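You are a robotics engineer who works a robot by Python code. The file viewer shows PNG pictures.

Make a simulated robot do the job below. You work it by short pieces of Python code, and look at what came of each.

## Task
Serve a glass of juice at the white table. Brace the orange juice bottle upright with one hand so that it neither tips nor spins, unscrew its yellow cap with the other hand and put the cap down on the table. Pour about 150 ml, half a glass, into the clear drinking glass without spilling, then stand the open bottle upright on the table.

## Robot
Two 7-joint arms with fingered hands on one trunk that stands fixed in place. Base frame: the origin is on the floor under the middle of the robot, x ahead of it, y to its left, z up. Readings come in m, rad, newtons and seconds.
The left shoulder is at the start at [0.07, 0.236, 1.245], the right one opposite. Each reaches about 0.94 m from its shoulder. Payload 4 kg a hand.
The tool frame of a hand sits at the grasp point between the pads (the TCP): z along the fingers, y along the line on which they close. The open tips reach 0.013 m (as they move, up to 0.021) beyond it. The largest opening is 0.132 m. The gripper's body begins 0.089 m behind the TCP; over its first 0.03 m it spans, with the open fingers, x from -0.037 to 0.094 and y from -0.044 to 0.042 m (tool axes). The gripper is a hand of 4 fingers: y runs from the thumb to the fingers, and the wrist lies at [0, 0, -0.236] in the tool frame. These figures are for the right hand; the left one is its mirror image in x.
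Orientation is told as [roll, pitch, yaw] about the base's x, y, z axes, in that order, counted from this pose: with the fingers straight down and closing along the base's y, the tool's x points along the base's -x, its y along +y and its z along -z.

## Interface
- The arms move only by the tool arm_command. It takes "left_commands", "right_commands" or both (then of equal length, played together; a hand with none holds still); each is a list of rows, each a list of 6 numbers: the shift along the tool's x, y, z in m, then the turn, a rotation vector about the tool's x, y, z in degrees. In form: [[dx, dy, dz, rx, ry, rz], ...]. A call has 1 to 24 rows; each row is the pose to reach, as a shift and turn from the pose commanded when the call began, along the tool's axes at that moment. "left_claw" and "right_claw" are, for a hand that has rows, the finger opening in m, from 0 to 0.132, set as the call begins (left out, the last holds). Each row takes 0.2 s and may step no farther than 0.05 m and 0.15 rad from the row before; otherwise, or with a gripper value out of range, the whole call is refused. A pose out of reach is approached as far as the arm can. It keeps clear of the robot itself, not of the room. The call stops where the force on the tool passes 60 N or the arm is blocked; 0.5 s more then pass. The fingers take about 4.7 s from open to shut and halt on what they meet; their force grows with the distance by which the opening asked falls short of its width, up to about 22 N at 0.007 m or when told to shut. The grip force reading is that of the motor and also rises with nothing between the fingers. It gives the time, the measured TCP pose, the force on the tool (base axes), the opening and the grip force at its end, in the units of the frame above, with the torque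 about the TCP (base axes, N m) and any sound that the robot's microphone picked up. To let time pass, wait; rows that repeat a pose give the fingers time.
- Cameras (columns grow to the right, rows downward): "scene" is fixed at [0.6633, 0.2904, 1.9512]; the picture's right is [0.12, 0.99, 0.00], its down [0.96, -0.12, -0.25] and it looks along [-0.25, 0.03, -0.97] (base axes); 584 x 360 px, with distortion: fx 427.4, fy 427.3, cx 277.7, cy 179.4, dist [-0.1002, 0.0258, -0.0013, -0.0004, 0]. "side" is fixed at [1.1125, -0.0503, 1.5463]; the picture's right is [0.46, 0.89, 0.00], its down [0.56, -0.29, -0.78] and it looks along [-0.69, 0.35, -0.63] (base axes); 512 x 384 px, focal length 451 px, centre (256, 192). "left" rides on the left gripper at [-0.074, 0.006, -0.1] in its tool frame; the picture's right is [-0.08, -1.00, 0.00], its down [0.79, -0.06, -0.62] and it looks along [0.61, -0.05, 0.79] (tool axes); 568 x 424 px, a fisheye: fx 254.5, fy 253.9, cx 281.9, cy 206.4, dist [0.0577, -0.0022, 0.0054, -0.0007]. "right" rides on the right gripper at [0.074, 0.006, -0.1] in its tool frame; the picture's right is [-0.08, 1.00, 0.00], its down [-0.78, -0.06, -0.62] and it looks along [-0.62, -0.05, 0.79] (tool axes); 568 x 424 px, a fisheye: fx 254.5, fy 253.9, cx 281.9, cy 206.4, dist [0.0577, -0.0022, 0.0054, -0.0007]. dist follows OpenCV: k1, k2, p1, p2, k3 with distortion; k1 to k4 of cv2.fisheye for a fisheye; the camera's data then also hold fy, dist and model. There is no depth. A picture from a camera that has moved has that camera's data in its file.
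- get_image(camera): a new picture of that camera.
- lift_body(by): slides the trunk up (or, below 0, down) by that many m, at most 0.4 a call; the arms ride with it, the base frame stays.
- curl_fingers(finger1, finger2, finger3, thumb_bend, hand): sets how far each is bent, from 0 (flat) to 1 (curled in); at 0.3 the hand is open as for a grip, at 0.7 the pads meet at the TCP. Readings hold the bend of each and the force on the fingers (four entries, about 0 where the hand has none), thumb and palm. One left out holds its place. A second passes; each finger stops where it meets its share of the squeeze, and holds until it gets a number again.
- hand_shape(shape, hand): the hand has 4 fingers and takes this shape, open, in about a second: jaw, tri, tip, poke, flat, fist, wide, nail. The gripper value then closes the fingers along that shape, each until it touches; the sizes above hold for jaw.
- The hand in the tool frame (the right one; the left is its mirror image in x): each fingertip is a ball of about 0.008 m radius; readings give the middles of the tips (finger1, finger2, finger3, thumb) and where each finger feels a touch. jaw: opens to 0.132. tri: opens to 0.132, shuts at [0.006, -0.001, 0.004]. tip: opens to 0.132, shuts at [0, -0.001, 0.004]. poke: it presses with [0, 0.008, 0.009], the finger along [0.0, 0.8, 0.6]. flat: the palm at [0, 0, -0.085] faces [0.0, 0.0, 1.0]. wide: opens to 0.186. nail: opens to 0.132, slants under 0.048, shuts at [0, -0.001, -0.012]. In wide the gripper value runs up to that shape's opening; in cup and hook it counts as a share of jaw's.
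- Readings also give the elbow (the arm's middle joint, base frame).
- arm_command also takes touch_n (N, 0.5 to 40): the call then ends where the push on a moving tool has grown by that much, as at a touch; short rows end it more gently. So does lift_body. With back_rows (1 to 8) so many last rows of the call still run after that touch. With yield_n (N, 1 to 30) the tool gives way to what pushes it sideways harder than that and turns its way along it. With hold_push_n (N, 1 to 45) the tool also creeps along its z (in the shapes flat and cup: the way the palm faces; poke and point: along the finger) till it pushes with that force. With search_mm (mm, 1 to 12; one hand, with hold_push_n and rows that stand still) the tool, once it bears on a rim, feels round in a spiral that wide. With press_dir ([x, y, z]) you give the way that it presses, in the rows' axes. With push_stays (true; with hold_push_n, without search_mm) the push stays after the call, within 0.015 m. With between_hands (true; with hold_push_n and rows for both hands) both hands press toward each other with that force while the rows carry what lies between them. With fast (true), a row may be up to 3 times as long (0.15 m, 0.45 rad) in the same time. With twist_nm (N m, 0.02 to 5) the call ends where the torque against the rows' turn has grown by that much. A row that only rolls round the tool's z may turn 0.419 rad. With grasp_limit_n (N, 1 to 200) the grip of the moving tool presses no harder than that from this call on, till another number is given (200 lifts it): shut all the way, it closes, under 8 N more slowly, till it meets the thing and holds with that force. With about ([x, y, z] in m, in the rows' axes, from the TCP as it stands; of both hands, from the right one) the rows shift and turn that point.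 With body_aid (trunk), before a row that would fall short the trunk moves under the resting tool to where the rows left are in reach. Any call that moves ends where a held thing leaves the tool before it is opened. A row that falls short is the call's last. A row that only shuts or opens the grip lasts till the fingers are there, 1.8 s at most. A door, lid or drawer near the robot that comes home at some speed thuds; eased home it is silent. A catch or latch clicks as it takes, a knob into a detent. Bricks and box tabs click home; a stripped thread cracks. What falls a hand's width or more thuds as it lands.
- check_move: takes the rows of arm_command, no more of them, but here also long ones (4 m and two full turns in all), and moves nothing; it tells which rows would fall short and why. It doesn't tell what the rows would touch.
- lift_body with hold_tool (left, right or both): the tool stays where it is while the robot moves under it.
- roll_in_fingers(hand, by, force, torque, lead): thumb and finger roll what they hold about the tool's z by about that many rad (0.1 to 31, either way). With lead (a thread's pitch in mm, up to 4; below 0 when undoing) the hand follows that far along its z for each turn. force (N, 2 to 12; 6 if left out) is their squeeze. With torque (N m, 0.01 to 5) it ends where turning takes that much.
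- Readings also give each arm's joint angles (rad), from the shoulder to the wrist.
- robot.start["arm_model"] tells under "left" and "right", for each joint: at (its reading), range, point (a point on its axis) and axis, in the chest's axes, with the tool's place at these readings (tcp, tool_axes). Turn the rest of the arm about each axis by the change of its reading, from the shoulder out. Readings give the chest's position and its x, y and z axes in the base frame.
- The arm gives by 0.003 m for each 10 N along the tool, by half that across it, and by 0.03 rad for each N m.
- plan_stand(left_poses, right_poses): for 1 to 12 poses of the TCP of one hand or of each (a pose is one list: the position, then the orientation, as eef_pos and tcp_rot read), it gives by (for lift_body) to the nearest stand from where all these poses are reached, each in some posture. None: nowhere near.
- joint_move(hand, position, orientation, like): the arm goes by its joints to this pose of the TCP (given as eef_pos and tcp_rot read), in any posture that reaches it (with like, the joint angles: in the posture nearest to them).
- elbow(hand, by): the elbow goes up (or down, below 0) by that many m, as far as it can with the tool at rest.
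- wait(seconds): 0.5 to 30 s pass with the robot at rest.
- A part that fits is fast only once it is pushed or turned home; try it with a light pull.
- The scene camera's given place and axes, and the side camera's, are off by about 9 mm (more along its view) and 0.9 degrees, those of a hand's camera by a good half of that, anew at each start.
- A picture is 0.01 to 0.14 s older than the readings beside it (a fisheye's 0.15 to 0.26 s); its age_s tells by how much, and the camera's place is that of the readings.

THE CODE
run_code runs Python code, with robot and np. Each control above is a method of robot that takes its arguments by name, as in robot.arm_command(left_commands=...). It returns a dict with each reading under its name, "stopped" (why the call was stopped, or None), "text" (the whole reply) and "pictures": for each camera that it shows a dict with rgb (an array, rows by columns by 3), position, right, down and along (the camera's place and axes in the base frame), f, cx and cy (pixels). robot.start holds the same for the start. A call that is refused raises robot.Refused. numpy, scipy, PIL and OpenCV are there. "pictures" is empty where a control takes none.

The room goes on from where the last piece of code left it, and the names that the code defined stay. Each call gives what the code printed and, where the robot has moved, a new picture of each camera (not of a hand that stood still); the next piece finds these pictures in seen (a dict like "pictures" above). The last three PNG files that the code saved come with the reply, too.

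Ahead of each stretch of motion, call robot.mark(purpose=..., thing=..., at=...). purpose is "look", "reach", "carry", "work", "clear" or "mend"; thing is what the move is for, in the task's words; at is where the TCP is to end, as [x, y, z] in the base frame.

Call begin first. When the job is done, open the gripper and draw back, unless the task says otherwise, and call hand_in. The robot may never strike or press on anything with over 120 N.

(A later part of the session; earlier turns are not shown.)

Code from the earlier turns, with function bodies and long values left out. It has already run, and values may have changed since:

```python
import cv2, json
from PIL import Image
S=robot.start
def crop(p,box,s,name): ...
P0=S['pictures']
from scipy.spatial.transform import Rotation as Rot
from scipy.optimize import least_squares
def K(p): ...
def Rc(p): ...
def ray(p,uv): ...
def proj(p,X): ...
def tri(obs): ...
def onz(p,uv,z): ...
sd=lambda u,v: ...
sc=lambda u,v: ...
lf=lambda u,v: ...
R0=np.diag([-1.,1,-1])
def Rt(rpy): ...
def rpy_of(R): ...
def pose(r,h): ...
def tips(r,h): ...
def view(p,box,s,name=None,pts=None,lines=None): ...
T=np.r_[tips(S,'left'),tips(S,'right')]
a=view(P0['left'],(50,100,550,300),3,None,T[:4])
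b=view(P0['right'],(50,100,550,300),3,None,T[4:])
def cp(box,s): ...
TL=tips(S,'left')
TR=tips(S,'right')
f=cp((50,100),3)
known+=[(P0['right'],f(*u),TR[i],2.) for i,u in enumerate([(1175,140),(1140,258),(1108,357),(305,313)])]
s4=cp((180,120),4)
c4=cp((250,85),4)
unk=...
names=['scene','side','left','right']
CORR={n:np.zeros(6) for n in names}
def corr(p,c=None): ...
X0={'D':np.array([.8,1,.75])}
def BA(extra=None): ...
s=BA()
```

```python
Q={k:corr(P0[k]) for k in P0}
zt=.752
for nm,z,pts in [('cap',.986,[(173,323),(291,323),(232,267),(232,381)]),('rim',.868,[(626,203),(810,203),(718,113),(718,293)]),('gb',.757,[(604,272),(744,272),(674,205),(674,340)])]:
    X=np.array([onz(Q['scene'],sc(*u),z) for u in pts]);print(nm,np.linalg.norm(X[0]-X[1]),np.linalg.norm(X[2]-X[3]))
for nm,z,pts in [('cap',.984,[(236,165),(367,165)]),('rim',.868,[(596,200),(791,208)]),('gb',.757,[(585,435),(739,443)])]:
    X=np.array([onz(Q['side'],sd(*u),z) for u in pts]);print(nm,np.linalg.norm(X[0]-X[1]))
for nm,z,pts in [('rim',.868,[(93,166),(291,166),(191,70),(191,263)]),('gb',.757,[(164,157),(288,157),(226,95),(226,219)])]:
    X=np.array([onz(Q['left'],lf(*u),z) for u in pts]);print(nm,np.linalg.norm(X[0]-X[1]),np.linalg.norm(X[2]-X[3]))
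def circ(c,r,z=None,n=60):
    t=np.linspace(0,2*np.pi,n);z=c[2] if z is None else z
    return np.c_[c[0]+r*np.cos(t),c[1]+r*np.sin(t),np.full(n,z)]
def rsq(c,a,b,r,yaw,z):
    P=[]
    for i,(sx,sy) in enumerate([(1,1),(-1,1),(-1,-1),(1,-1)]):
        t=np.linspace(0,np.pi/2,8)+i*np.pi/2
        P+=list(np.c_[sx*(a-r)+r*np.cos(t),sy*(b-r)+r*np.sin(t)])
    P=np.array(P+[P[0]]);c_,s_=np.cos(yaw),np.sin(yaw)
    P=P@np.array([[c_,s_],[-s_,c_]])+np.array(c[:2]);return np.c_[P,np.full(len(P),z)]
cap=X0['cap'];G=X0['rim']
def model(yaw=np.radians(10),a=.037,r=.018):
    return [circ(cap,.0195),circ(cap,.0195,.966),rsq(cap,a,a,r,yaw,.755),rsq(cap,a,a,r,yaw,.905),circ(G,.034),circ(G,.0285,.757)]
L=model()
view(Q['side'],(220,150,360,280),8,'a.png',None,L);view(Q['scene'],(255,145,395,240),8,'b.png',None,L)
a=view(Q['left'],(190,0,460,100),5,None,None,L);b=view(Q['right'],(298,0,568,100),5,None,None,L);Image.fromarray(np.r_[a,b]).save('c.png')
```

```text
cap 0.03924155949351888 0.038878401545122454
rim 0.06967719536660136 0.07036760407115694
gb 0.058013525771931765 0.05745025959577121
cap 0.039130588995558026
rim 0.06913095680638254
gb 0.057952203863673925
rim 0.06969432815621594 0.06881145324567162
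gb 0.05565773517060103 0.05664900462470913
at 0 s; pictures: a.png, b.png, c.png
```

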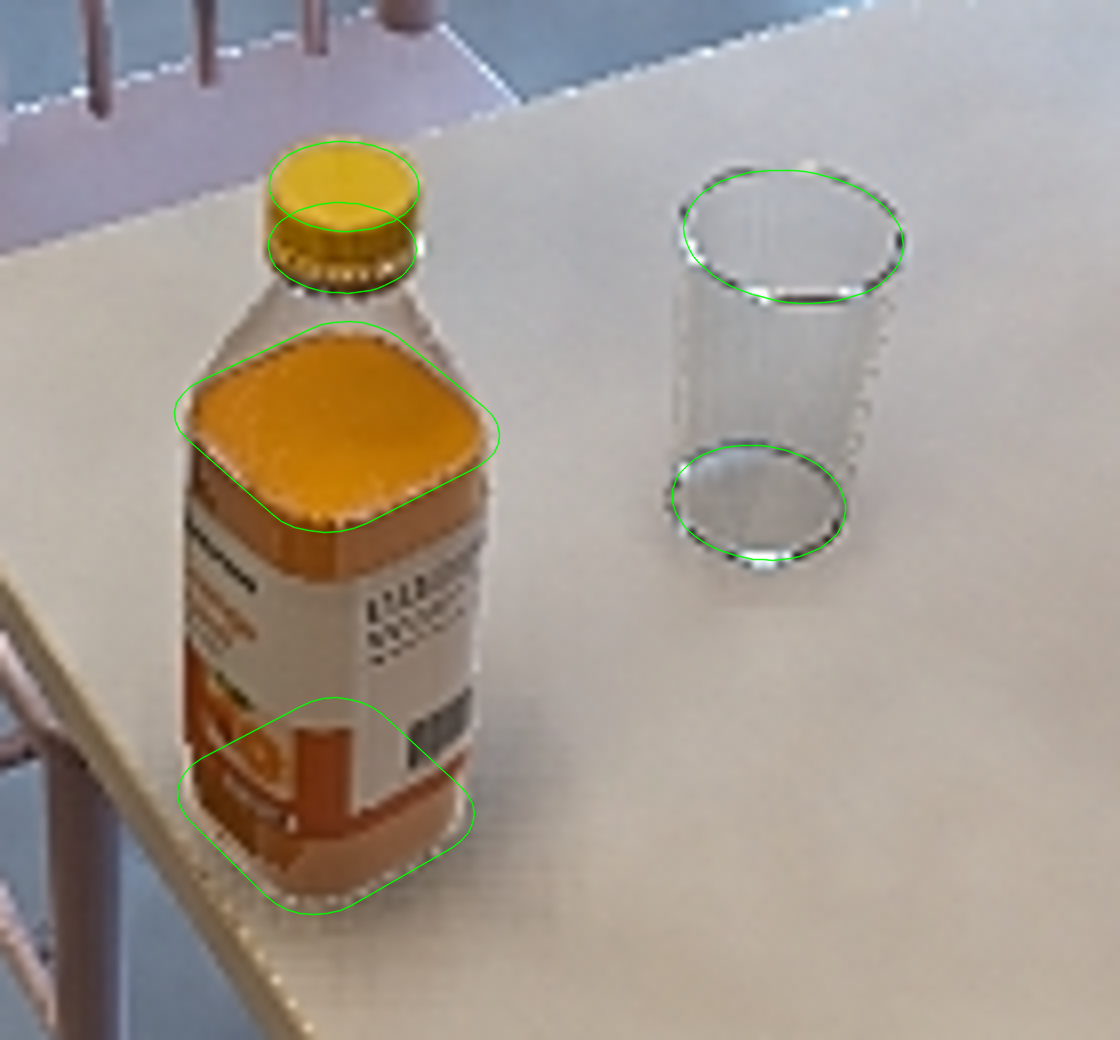

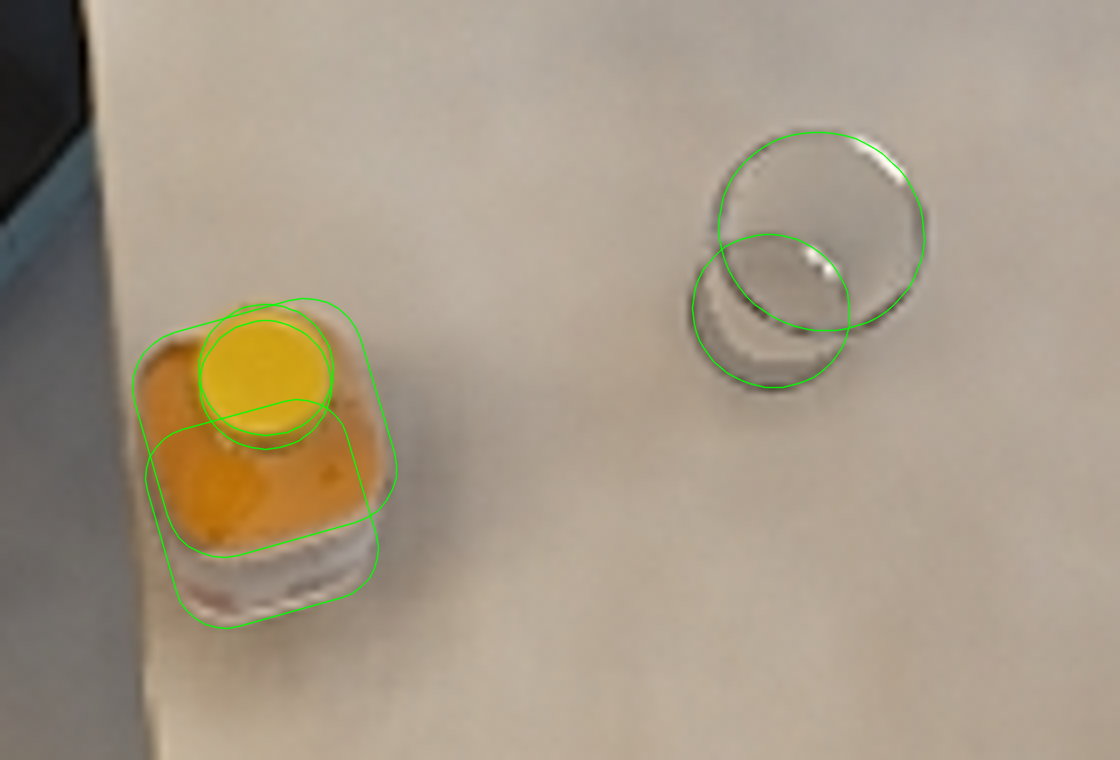

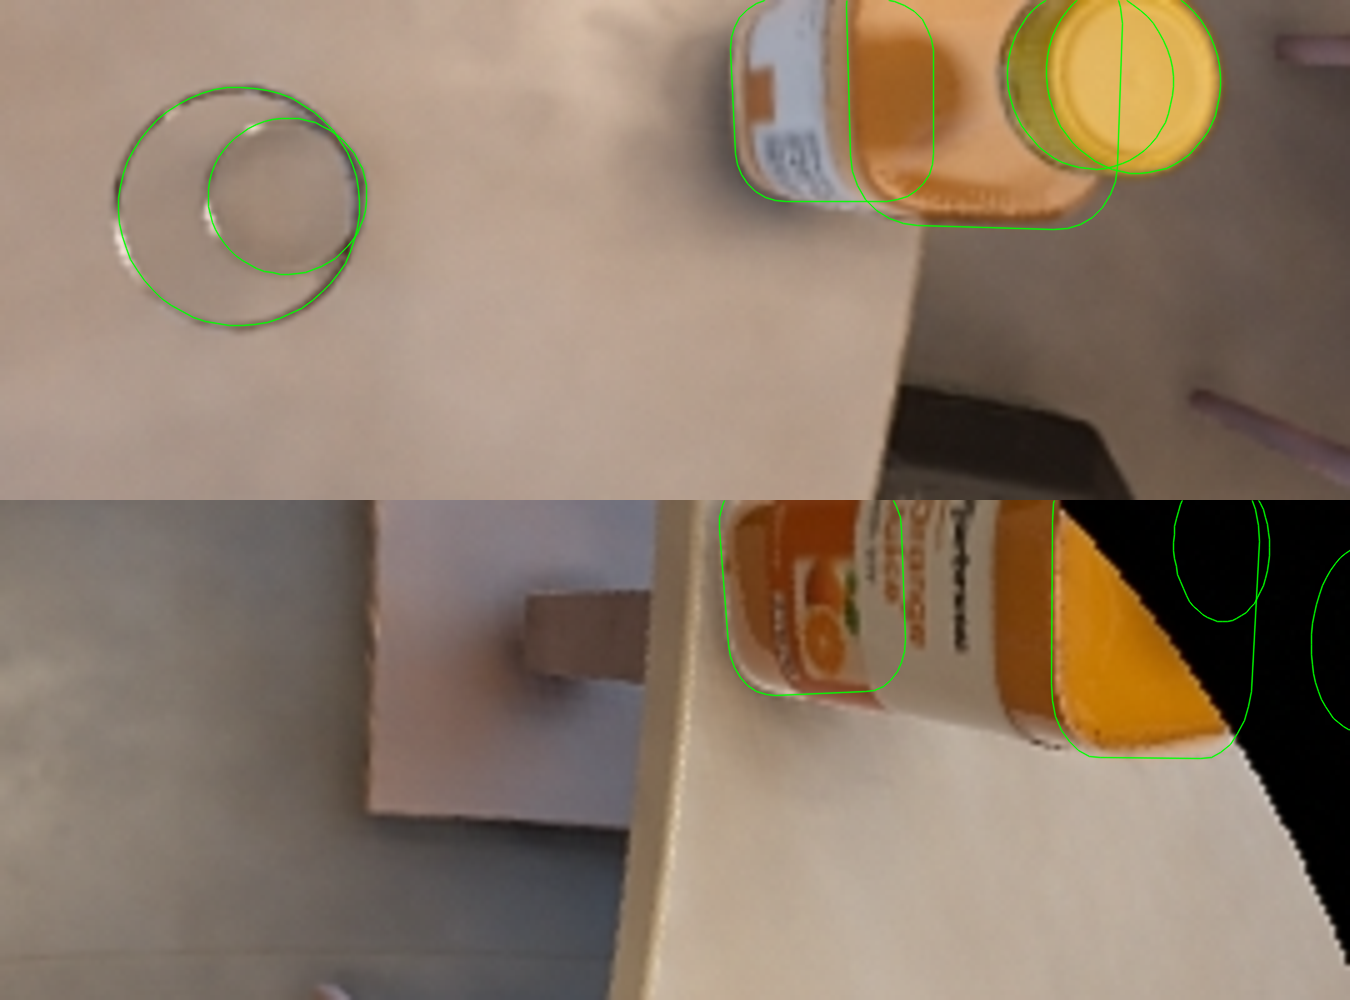

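```python
def sup(c,a,n,yaw,z):
    t=np.linspace(0,2*np.pi,121);r=a/(np.abs(np.cos(t))**n+np.abs(np.sin(t))**n)**(1/n)
    return np.c_[c[0]+r*np.cos(t+yaw),c[1]+r*np.sin(t+yaw),np.full(len(t),z)]
yw=np.radians(12)
L=[sup(cap,.036,4,yw,z) for z in(.757,.785,.885,.905)]+[circ(cap,.0175,.958)]
view(Q['side'],(235,160,295,275),10,'a.png',None,L);view(Q['scene'],(262,175,315,230),16,'b.png',None,L)
a=view(Q['left'],(320,0,450,60),10,None,None,L);b=view(Q['right'],(430,0,560,60),10,None,None,L);Image.fromarray(np.r_[a,b]).save('c.png')
AM=S['arm_model']
def fk(h,q,chest=None,allp=False):
    m=AM[h];R=np.eye(3);t=np.zeros(3);pts=[]
    for i in range(7):
        a=np.array(m['axis'][i]);p=np.array(m['point'][i]);pts.append(R@p+t)
        Ri=Rot.from_rotvec(a/np.linalg.norm(a)*(q[i]-m['at'][i])).as_matrix()
        t=t+R@(p-Ri@p);R=R@Ri
    c=np.array(S['chest position']) if chest is None else np.array(chest);A=np.array(S['chest axes']).T
    out=(c+A@(R@np.array(m['tcp'])+t),A@R@np.array(m['tool_axes']).T)
    return out+(c+np.array(pts)@A.T,) if allp else out
for h in('left','right'): print(fk(h,S[h+'_joint angles']))
def ik(h,p,R,q0,chest=None,w=.003):
    lo,hi=np.array(AM[h]['range']).T
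    def r(q):
        P,RR=fk(h,q,chest);return np.r_[P-p,.3*Rot.from_matrix(RR@R.T).as_rotvec(),w*(q-q0)]
    s=least_squares(r,np.clip(q0,lo+.021,hi-.021),bounds=(lo+.02,hi-.02));return s.x,np.linalg.norm(s.fun[:6])
def Rside(head,tilt=0):
    h=np.radians(head);z=np.array([np.cos(h),np.sin(h),0]);x=np.array([0,0,1.]);R=np.c_[x,np.cross(z,x),z]
    return R@Rot.from_euler('z',-tilt,degrees=True).as_matrix()
def Rdown(yaw): return Rt([0,0,np.radians(yaw)])
def row(p0,R_0,p,R): return list(R_0.T@(np.array(p)-p0))+list(np.degrees(Rot.from_matrix(R_0.T@R).as_rotvec()))
pr,Rr=pose(S,'right');pl,Rl=pose(S,'left')
Rg=Rside(102);pg=np.array([cap[0],cap[1],.845])
print(Rside(60,70))
print(robot.check_move(right_commands=[row(pr,Rr,pg-.1*Rg[:,2],Rg),row(pr,Rr,pg,Rg),row(pr,Rr,[.51,.44,.87],Rside(60,70))])['text'])
print(robot.check_move(left_commands=[row(pl,Rl,[cap[0],cap[1],1.04],Rdown(-20)),row(pl,Rl,[cap[0],cap[1],.98],Rdown(-20))]+[row(pl,Rl,[cap[0],cap[1],.98],Rdown(a)) for a in(60,140,220,280,300)]+[row(pl,Rl,[.29,.38,1.],Rdown(260)),row(pl,Rl,[.29,.38,.765],Rdown(230))])['text'])
for dz in(0,-.1):
    ch=np.array(S['chest position'])+[0,0,dz];print('dz',dz)
    q=np.array(S['right_joint angles']);p_,R_=pr,Rr
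    for p,R in[(pg-.1*Rg[:,2],Rg),(pg,Rg),(np.array([.51,.44,.87]),Rside(60,70))]:
        for s_ in np.linspace(.1,1,10):
            q,e=ik('right',p_+(p-p_)*s_,R_@Rot.from_rotvec(s_*Rot.from_matrix(R_.T@R).as_rotvec()).as_matrix(),q,ch)
        p_,R_=p,R;print(q,round(e,4),fk('right',q,ch,True)[2][3])
    q=np.array(S['left_joint angles']);p_,R_=pl,Rl
    for p,R in[(np.array([cap[0],cap[1],.98]),Rdown(-20)),(np.array([.29,.38,.765]),Rdown(20))]:
        for s_ in np.linspace(.1,1,10):
            q,e=ik('left',p_+(p-p_)*s_,R_@Rot.from_rotvec(s_*Rot.from_matrix(R_.T@R).as_rotvec()).as_matrix(),q,ch)
        p_,R_=p,R;print('L',q,round(e,4),fk('left',q,ch,True)[2][3])
```

```text
(array([0.3349, 0.4376, 1.1554]), array([[-1.    , -0.0011,  0.0008],
       [-0.0011,  1.    , -0.001 ],
       [-0.0008, -0.001 , -1.    ]]))
(array([0.5573, 0.0198, 1.0841]), array([[-1.    ,  0.0002,  0.0017],
       [ 0.0001,  1.    , -0.0002],
       [-0.0017, -0.0002, -1.    ]]))
[[-0.8138  0.2962  0.5   ]
 [ 0.4698 -0.171   0.866 ]
 [ 0.342   0.9397  0.    ]]
right hand would fall short: row 3 (row 3: the arm would meet the robot's body; short by 0.025 m and 0.262 rad; the last pose is in reach with the trunk moved by -0.1 m; with body_aid the robot looks for a place from which the rows are in reach)
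right fingertips at the last pose, as now bent (base frame): [[0.515, 0.441, 0.948], [0.533, 0.43, 0.941], [0.552, 0.419, 0.933], [0.489, 0.455, 0.8]]
left hand would fall short: row 5, 6, 7, 8, 9 (row 5: joint 2, 7 at its end (1 is at the shoulder); short by 0.001 m and 1.396 rad; another posture of the arm reaches the last pose; with body_aid the robot looks for a place from which the rows are in reach)
left fingertips at the last pose, as now bent (base frame): [[0.331, 0.314, 0.761], [0.346, 0.332, 0.761], [0.361, 0.349, 0.761], [0.231, 0.428, 0.762]]
dz 0
[ 0.7372  0.0914 -1.1788  0.9398 -0.7611  0.7394  1.8512] 0.0 [ 0.3145 -0.2401  0.9959]
[ 0.7604 -0.1528 -1.2389  0.7192 -0.668   0.7227  1.8585] 0.0 [ 0.3122 -0.1551  1.0075]
[ 0.6143 -0.3814 -1.4902  0.7628  0.351   0.1142  1.0203] 0.0089 [ 0.2525 -0.0789  0.9935]
L [-0.5339  2.54    0.2056  2.1529 -0.6767  0.3829 -2.3421] 0.0 [0.2454 0.425  1.48  ]
L [-1.0117  2.1664  0.0004  2.2492 -0.4788 -0.3049 -1.9634] 0.0 [0.2532 0.5212 1.3227]
dz -0.1
[ 0.7717  0.2238 -1.1264  1.3252 -0.679   0.5639  2.1313] 0.0 [ 0.3216 -0.2867  0.9081]
[ 0.787  -0.0025 -1.1822  1.163  -0.6113  0.4893  2.115 ] 0.0 [ 0.3257 -0.2073  0.9092]
[ 0.7767 -0.2982 -1.5457  1.0799  0.3507 -0.1749  1.1171] 0.0 [ 0.2981 -0.1052  0.9163]
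L [-0.3307  2.4871  0.3198  2.1195 -0.9142  0.6112 -2.4152] 0.0 [0.1909 0.4373 1.4027]
L [-0.4486  2.0388 -0.1489  2.4349 -0.8325 -0.1536 -1.9134] 0.0 [0.1655 0.5458 1.27  ]
at 0 s; pictures: scene, side, a.png, b.png, c.png
```

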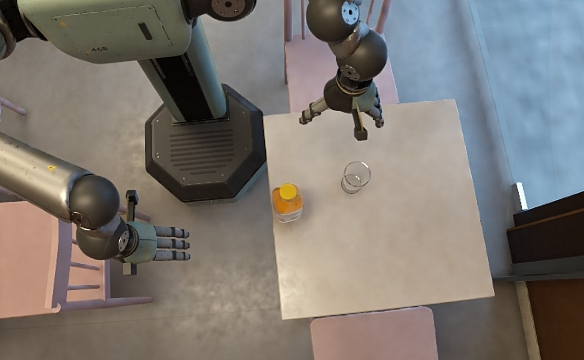

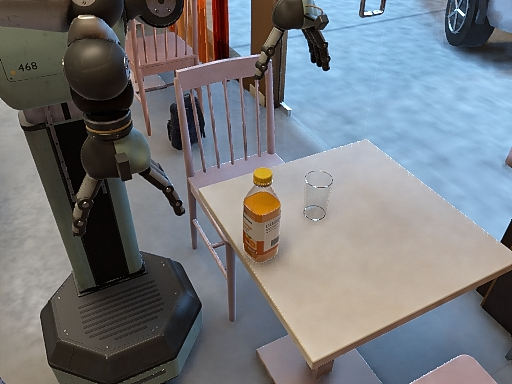

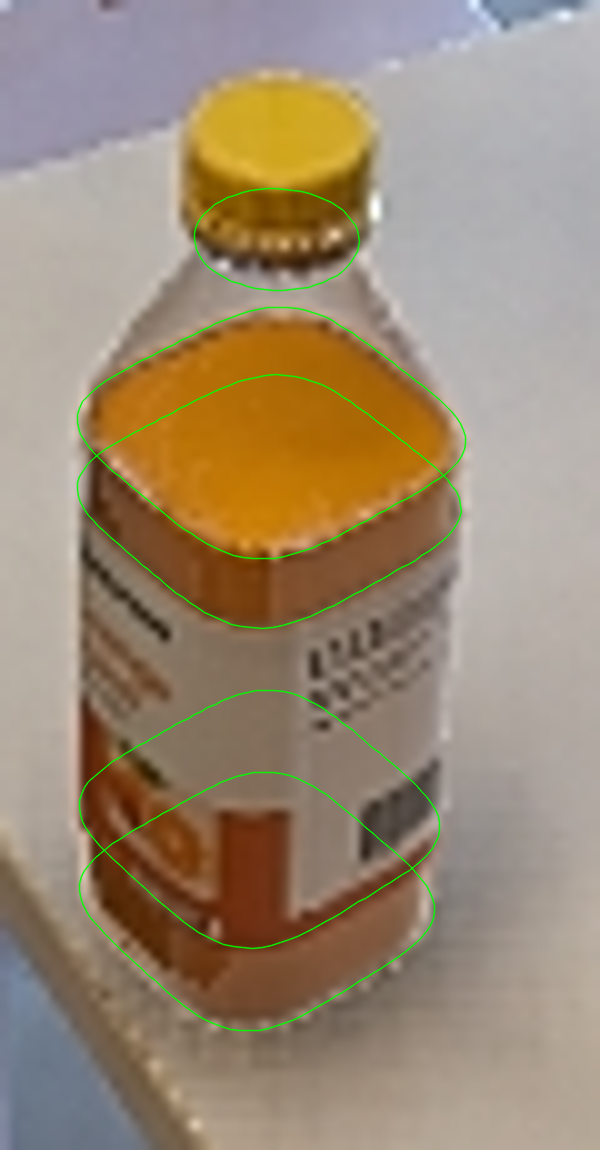

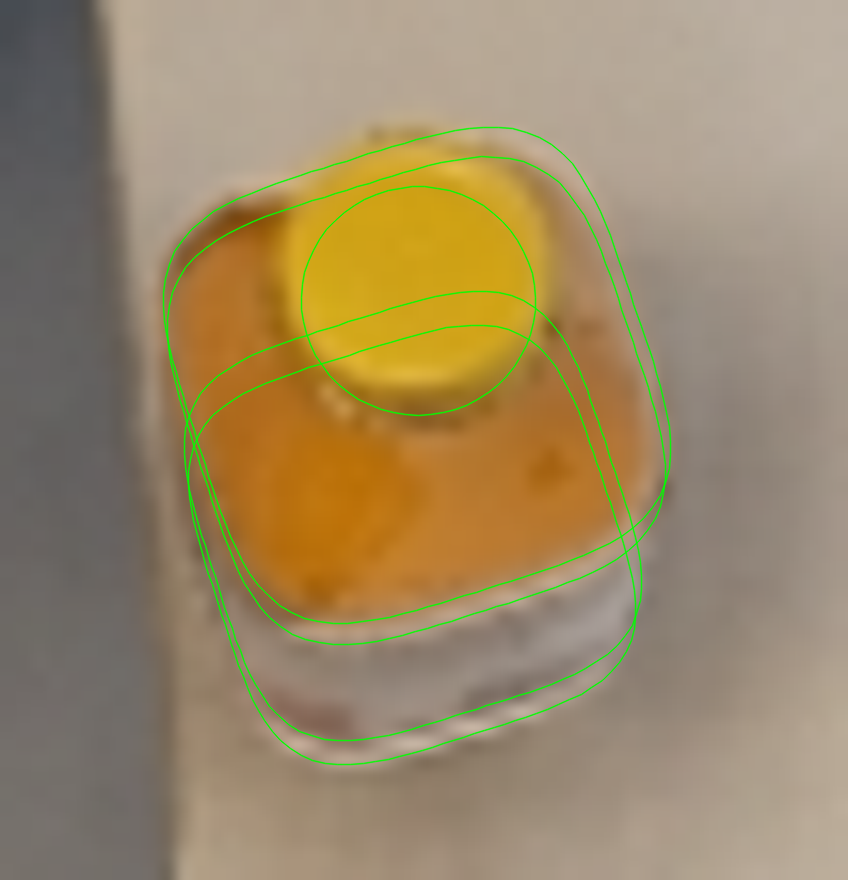

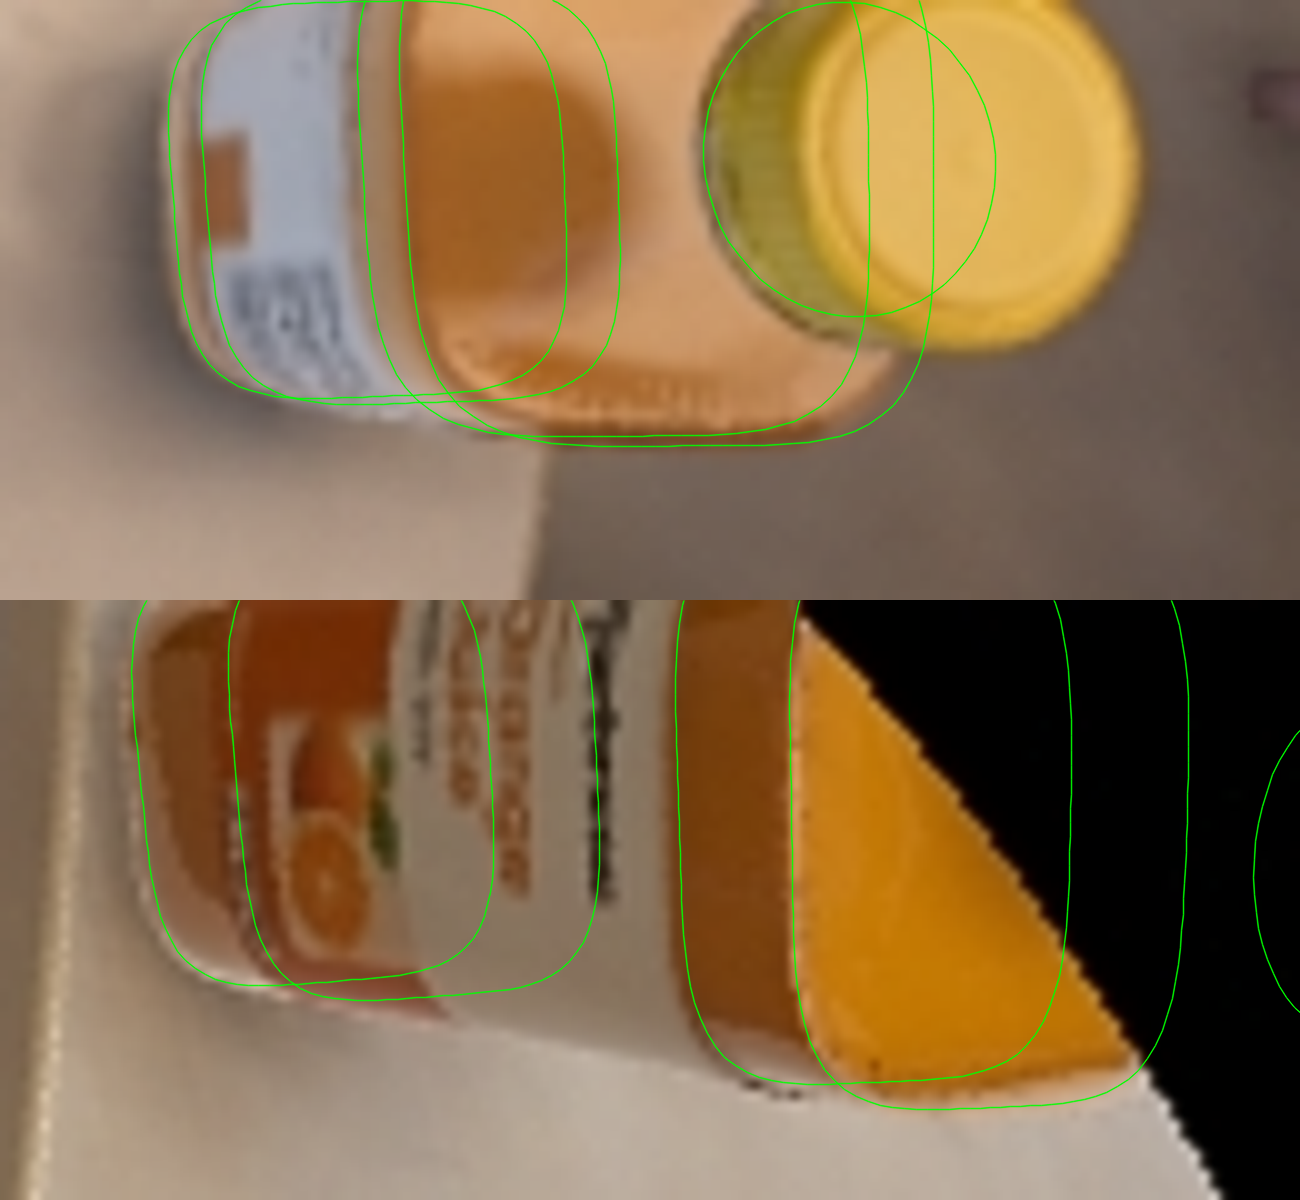

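```python
def prow(p0,R_0,p,rz): return list(R_0.T@(np.array(p)-p0))+[0,0,rz]
for a0,a1 in[(-20,280),(-30,290),(-40,300)]:
    print(a0,a1,robot.check_move(left_commands=[prow(pl,Rl,[cap[0],cap[1],1.04],-a0),prow(pl,Rl,[cap[0],cap[1],.98],-a0)]+[prow(pl,Rl,[cap[0],cap[1],.98],-a) for a in(60,140,220,a1)]+[prow(pl,Rl,[.29,.38,1.],-260),prow(pl,Rl,[.29,.38,.765],-230)])['text'])
def P6(p,R): return [float(v) for v in list(p)+list(rpy_of(R))]
lipT=np.array([.983-.845,-.017,0])
def pourpose(head,tilt,lipz=.895,back=.012):
    R=Rside(head,tilt);d=np.array([np.cos(np.radians(head+90)),np.sin(np.radians(head+90)),0])
    lip=np.array([G[0],G[1],lipz])-back*d;return lip-R@lipT,R
for head in(50,60,70,80,90):
    ps=[pourpose(head,t,z,b) for t,z,b in[(20,1.,.08),(45,.95,.03),(62,.9,.012),(80,.89,.012)]]
    print(head,robot.plan_stand(right_poses=[P6(*x) for x in ps])['text'])
    for dz in(-.1,-.15,-.2):
        ch=np.array(S['chest position'])+[0,0,dz];q=np.array([ 0.787,-0.0025,-1.1822,1.163,-0.6113,0.4893,2.115])
        for p,R in ps:
            q,e=ik('right',p,R,q,ch)
        print('   ',dz,p,q,round(e,4),fk('right',q,ch,True)[2][3])
```

```text
-20 280 left hand would fall short: row 7, 8 (row 7: joint 4, 5 at its end (1 is at the shoulder); short by 0.017 m and 0.035 rad; another posture of the arm reaches the last pose; with body_aid the robot looks for a place from which the rows are in reach)
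left fingertips at the last pose, as now bent (base frame): [[0.332, 0.314, 0.761], [0.346, 0.332, 0.761], [0.361, 0.35, 0.761], [0.231, 0.428, 0.762]]
-30 290 left hand would fall short: row 7, 8 (row 7: joint 4, 5 at its end (1 is at the shoulder); short by 0.018 m and 0.052 rad; another posture of the arm reaches the last pose; with body_aid the robot looks for a place from which the rows are in reach)
left fingertips at the last pose, as now bent (base frame): [[0.332, 0.314, 0.761], [0.346, 0.332, 0.761], [0.361, 0.35, 0.761], [0.231, 0.428, 0.762]]
-40 300 left hand would fall short: row 6, 7, 8 (row 6: joint 7 at its end (1 is at the shoulder); short by 0.0 m and 0.087 rad; another posture of the arm reaches the last pose; with body_aid the robot looks for a place from which the rows are in reach)
left fingertips at the last pose, as now bent (base frame): [[0.332, 0.314, 0.761], [0.346, 0.332, 0.761], [0.361, 0.35, 0.761], [0.231, 0.428, 0.762]]
50 by: -0.3
    -0.1 [0.5061 0.4163 0.8828] [ 0.7578 -0.288  -1.6224  1.1937  0.5684 -0.3909  0.8691] 0.0 [ 0.2929 -0.1085  0.9094]
    -0.15 [0.5061 0.4163 0.8828] [ 0.8607 -0.2717 -1.6207  1.3093  0.5452 -0.5245  0.9095] 0.0 [ 0.3176 -0.1138  0.8821]
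    -0.2 [0.5061 0.4163 0.8828] [ 0.9809 -0.2641 -1.6141  1.3988  0.5022 -0.6498  0.9866] 0.0 [ 0.3424 -0.1163  0.8628]
60 by: -0.4
    -0.1 [0.5211 0.4378 0.8828] [ 0.872  -0.2894 -1.6221  1.0849  0.3755 -0.2162  1.0675] 0.0 [ 0.3183 -0.1081  0.9363]
    -0.15 [0.5211 0.4378 0.8828] [ 0.966  -0.2626 -1.6065  1.2068  0.3341 -0.3314  1.1178] 0.0 [ 0.3399 -0.1168  0.9089]
    -0.2 [0.5211 0.4378 0.8828] [ 1.0689 -0.2475 -1.5849  1.2979  0.2797 -0.4303  1.192 ] 0.0 [ 0.3596 -0.1217  0.8872]
70 by: -0.4
    -0.1 [0.5323 0.4617 0.8828] [ 0.957  -0.3565 -1.6229  0.8753  0.24    0.0416  1.2029] 0.0 [ 0.3275 -0.0867  0.9634]
    -0.15 [0.5323 0.4617 0.8828] [ 1.0372 -0.3138 -1.586   1.0177  0.1876 -0.0648  1.2352] 0.0 [ 0.3472 -0.1002  0.9324]
    -0.2 [0.5323 0.4617 0.8828] [ 1.1243 -0.2891 -1.5518  1.1177  0.1341 -0.1504  1.2914] 0.0 [ 0.3638 -0.1082  0.9066]
80 by: -0.4
    -0.1 [0.5391 0.4871 0.8828] [ 0.9961 -0.3814 -1.5442  0.7687  0.0682  0.2544  1.1826] 0.0233 [ 0.3326 -0.0788  0.9777]
    -0.15 [0.5391 0.4871 0.8828] [ 1.0883 -0.3814 -1.5537  0.8194  0.0646  0.2062  1.2742] 0.0123 [ 0.3468 -0.0788  0.9523]
    -0.2 [0.5391 0.4871 0.8828] [ 1.1914 -0.3814 -1.5636  0.8648  0.0581  0.1597  1.3768] 0.0039 [ 0.36   -0.0788  0.9311]
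90 by: None
    -0.1 [0.5413 0.5133 0.8828] [ 1.0605 -0.3814 -1.5711  0.7385  0.0003  0.3853  1.2353] 0.0583 [ 0.3424 -0.0788  0.9942]
    -0.15 [0.5413 0.5133 0.8828] [ 1.1452 -0.3814 -1.5712  0.779   0.0003  0.3591  1.3199] 0.0478 [ 0.3543 -0.0788  0.9676]
    -0.2 [0.5413 0.5133 0.8828] [ 1.2368 -0.3814 -1.5712  0.8143  0.0004  0.3345  1.4116] 0.0396 [ 0.3649 -0.0788  0.9441]
at 0 s; pictures: scene, side
```

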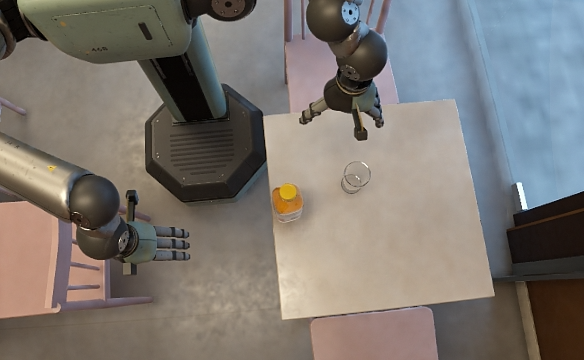

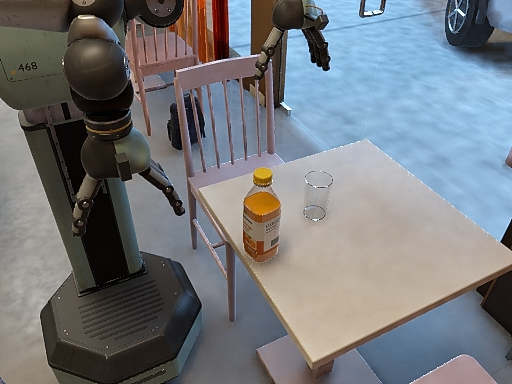

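```python
def chk(h,poses,dz=0,r=None):
    p0,R_0=pose(r or S,h)
    rows=[row(p0,R_0,np.array(p)-[0,0,dz],R) for p,R in poses]
    return robot.check_move(**{h+'_commands':rows})['text'].split('\n')[0][:230]
for head in(30,40,50,60,70):
    ps=[pourpose(head,t,z,b) for t,z,b in[(20,1.,.08),(45,.95,.03),(62,.9,.012),(80,.89,.012)]]
    print(head,[robot.plan_stand(right_poses=[P6(*x)])['text'] for x in ps])
    for dz in(-.1,-.15,-.2,-.25):
        print('  ',dz,chk('right',[(pg-.1*Rg[:,2],Rg),(pg,Rg),(pg+[0,0,.03],Rg)]+ps,dz))
```

```text
30 ['by: -0.4', 'by: None', 'by: -0.4', 'by: -0.3']
   -0.1 right hand would fall short: row 4, 5, 6, 7 (row 4: the arm would meet the robot's body; short by 0.013 m and 0.262 rad; the last pose is in reach with the trunk moved by -0.2 m; with body_aid the robot looks for a place from whic
   -0.15 right hand would fall short: row 4, 5, 6, 7 (row 4: the arm would meet the robot's body; short by 0.009 m and 0.192 rad; the last pose is in reach with the trunk moved by -0.15 m; with body_aid the robot looks for a place from whi
   -0.2 right hand would fall short: row 4, 5, 6, 7 (row 4: joint 2 at its end (1 is at the shoulder); short by 0.006 m and 0.122 rad; the last pose is in reach with the trunk moved by -0.1 m; with body_aid the robot looks for a place fro
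   -0.25 right hand would fall short: row 4, 5, 6, 7 (row 4: the arm would meet the robot's body; short by 0.009 m and 0.157 rad; the last pose is in reach with the trunk moved by -0.05 m; with body_aid the robot looks for a place from whi
40 ['by: -0.2', 'by: -0.3', 'by: -0.3', 'by: -0.2']
   -0.1 right hand would fall short: row 4, 5, 6, 7 (row 4: the arm would meet the robot's body; short by 0.01 m and 0.122 rad; the last pose is in reach with the trunk moved by -0.1 m; with body_aid the robot looks for a place from which
   -0.15 right hand would fall short: row 4, 5, 6, 7 (row 4: the arm would meet the robot's body; short by 0.005 m and 0.07 rad; the last pose is in reach with the trunk moved by -0.05 m; with body_aid the robot looks for a place from whic
   -0.2 every row is in reach
   -0.25 every row is in reach
50 ['by: -0.3', 'by: -0.3', 'by: -0.3', 'by: -0.3']
   -0.1 right hand would fall short: row 6 (row 6: the arm would meet the robot's body; short by 0.015 m and 0.349 rad; another posture of the arm reaches the last pose; with body_aid the robot looks for a place from which the rows are in
   -0.15 every row is in reach
   -0.2 every row is in reach
   -0.25 every row is in reach
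60 ['by: -0.3', 'by: -0.3', 'by: -0.4', 'by: -0.3']
   -0.1 every row is in reach
   -0.15 every row is in reach
   -0.2 every row is in reach
   -0.25 every row is in reach
70 ['by: -0.4', 'by: -0.3', 'by: -0.4', 'by: -0.3']
   -0.1 right hand would fall short: row 4, 5, 6, 7 (row 4: the arm would meet the robot's body; short by 0.019 m and 0.07 rad; another posture of the arm reaches the last pose; with body_aid the robot looks for a place from which the row
   -0.15 every row is in reach
   -0.2 every row is in reach
   -0.25 every row is in reach
at 0 s; pictures: scene, side
```

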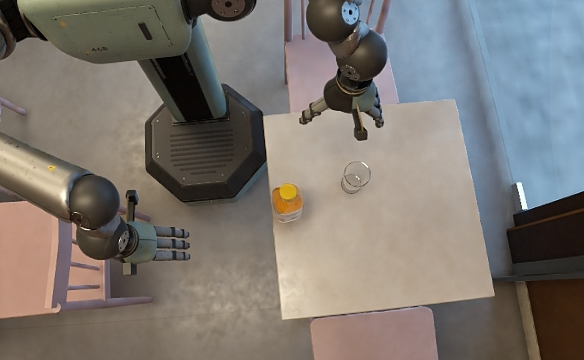

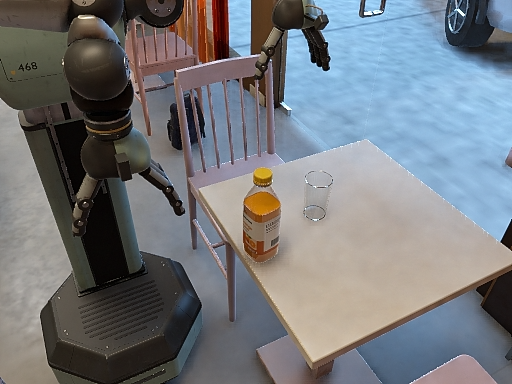

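```python
view(Q['scene'],(0,160,180,340),6,'a.png');view(Q['right'],(20,0,230,200),5,'b.png');view(Q['side'],(160,40,300,200),6,'c.png')
for dz in(-.15,-.18,-.2):
    o=np.array([0,0,-dz])
    print(dz,robot.check_move(left_commands=[prow(pl,Rl,o+[cap[0],cap[1],1.03],35),prow(pl,Rl,o+[cap[0],cap[1],.98],35)]+[prow(pl,Rl,o+[cap[0],cap[1],.98],-a) for a in(60,140,220,285)]+[prow(pl,Rl,o+[cap[0],cap[1],1.03],-285),prow(pl,Rl,o+[.41,.66,.97],-265),prow(pl,Rl,o+[.41,.69,.765],-265),prow(pl,Rl,o+[.41,.69,.86],-265)])['text'].split('\n')[0])
```

```text
-0.15 every row is in reach
-0.18 every row is in reach
-0.2 every row is in reach
at 0 s; pictures: scene, side, a.png, b.png, c.png
```

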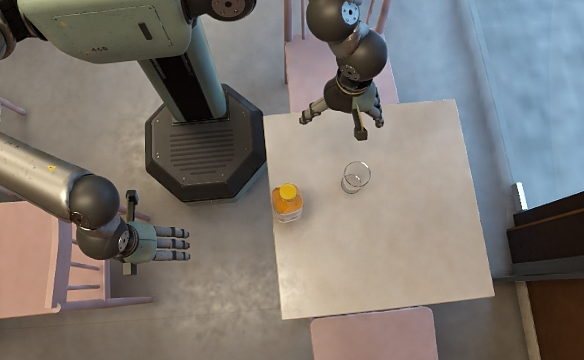

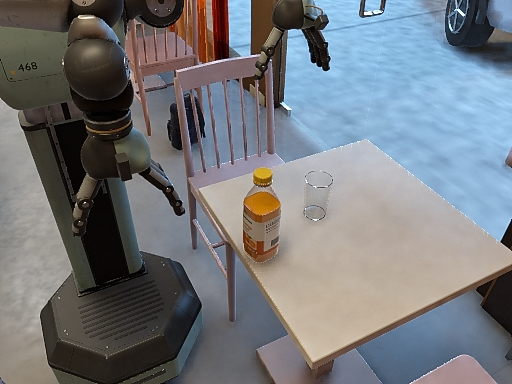

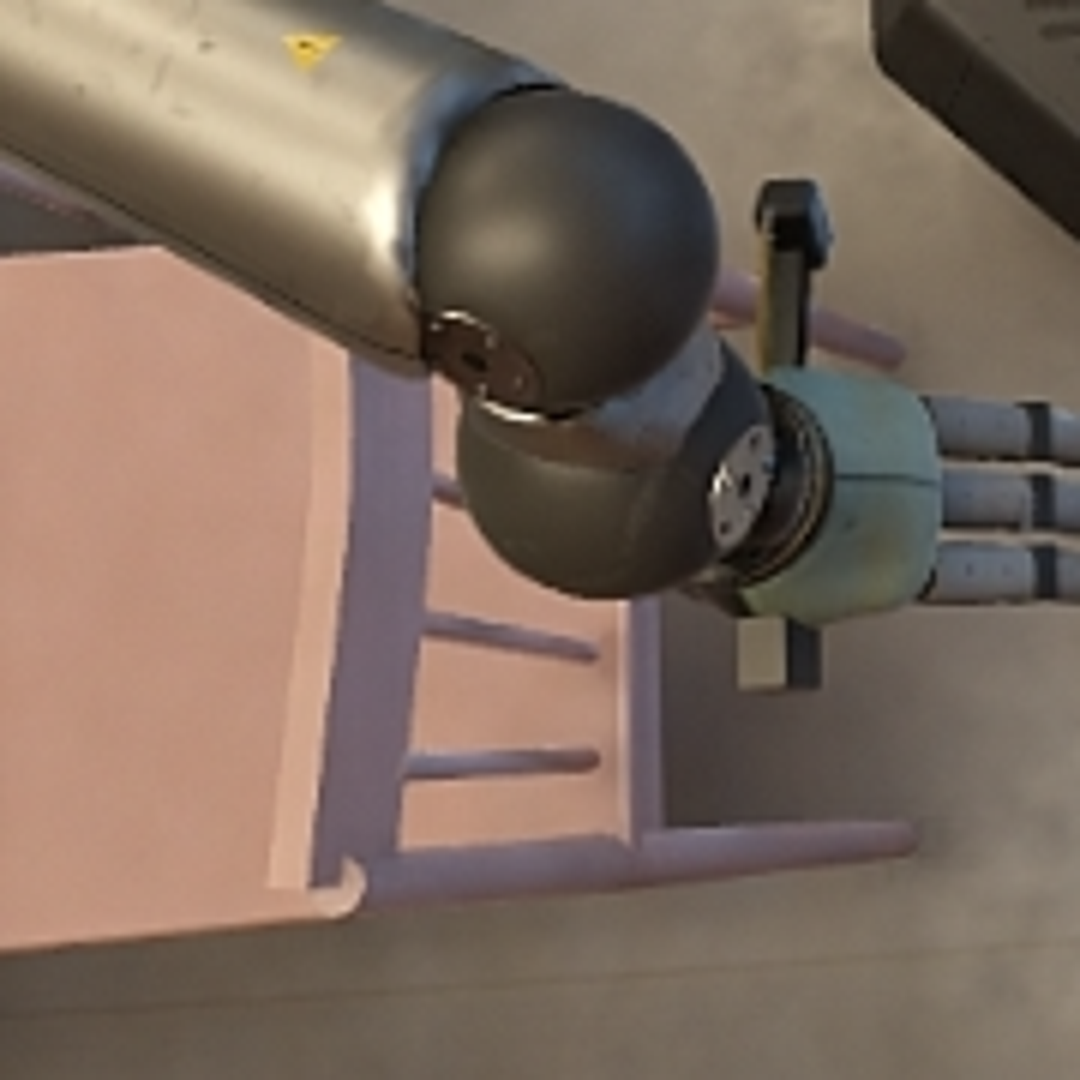

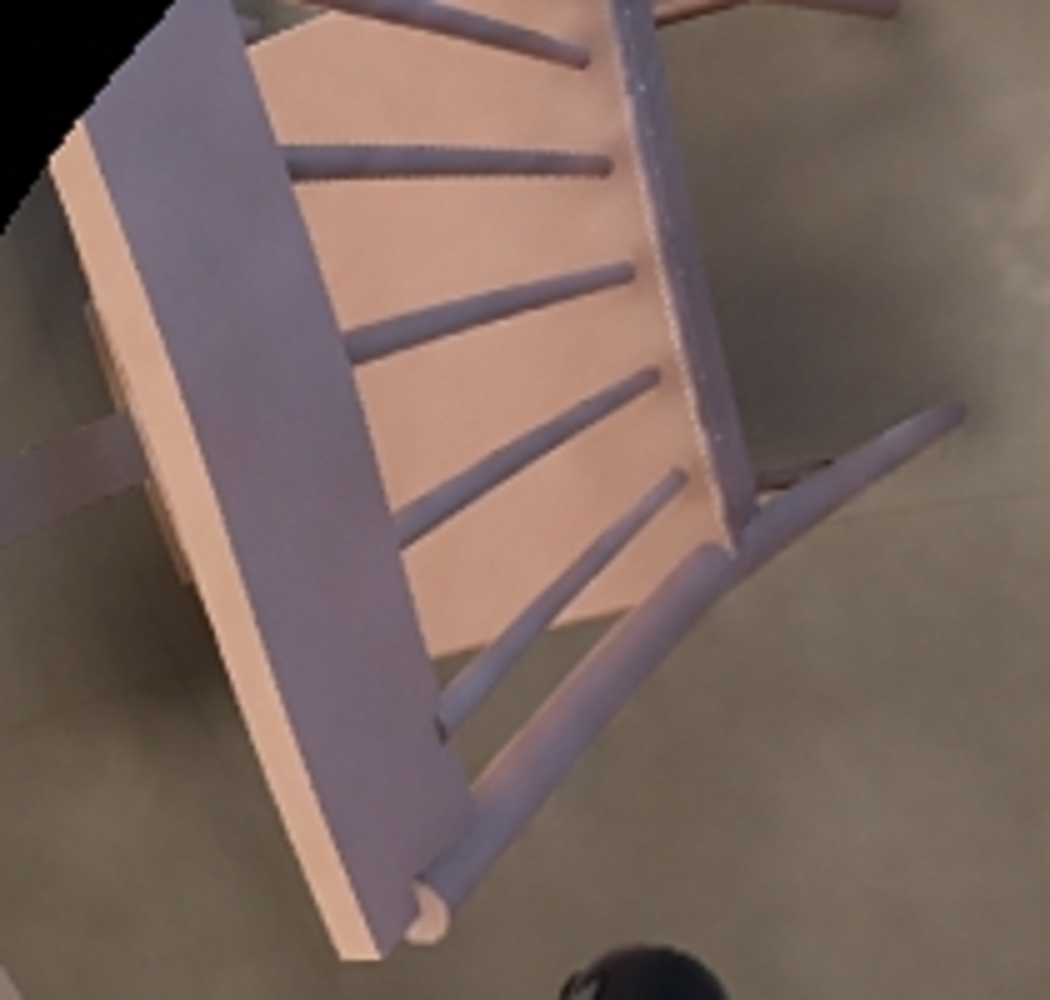

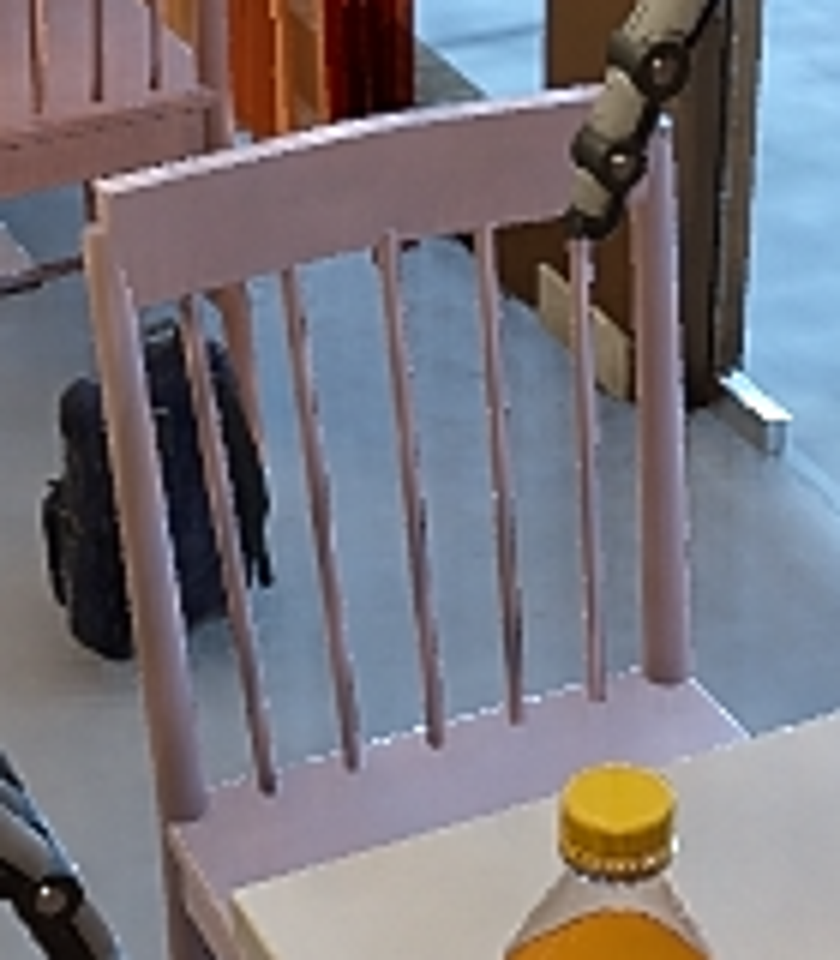

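```python
fa=cp((0,160),6);fb=cp((20,0),5)
c1,e=tri([(Q['scene'],fa(307,887)),(Q['right'],fb(381,958))]);print(c1,e)
print([onz(Q['scene'],fa(*u),c1[2]) for u in[(335,650),(350,480),(350,350)]],onz(Q['right'],fb(80,120),c1[2]))
print('legs',onz(Q['scene'],fa(905,835),0),onz(Q['scene'],fa(893,352),0))
view(Q['left'],(410,0,568,160),6,'a.png')
print(robot.start['text'][-300:])
```

```text
[ 0.6623 -0.297   0.883 ] [0.0008 0.0008]
[array([ 0.5639, -0.2861,  0.883 ]), array([ 0.4914, -0.2803,  0.883 ]), array([ 0.4342, -0.2815,  0.883 ])] [ 0.3955 -0.2853  0.883 ]
legs [ 0.6576 -0.3145  0.    ] [ 0.2889 -0.3109  0.    ]
0.0001, -0.0741, 0.0039]]
right_joint angles: [2.049, 0.019, -1.85, 1.279, -1.461, 0.532, 1.222]
right_elbow: [0.3823, -0.2133, 1.3972]
trunk travel left (down, up): [-0.725, 0.215]
chest position: [0.0048, 0.0002, 1.2457]
chest axes: [[1.0, 0.0, -0.0028], [0.0, 1.0, -0.0016], [0.0028, 0.0016, 1.0]]
at 0 s; pictures: a.png
```

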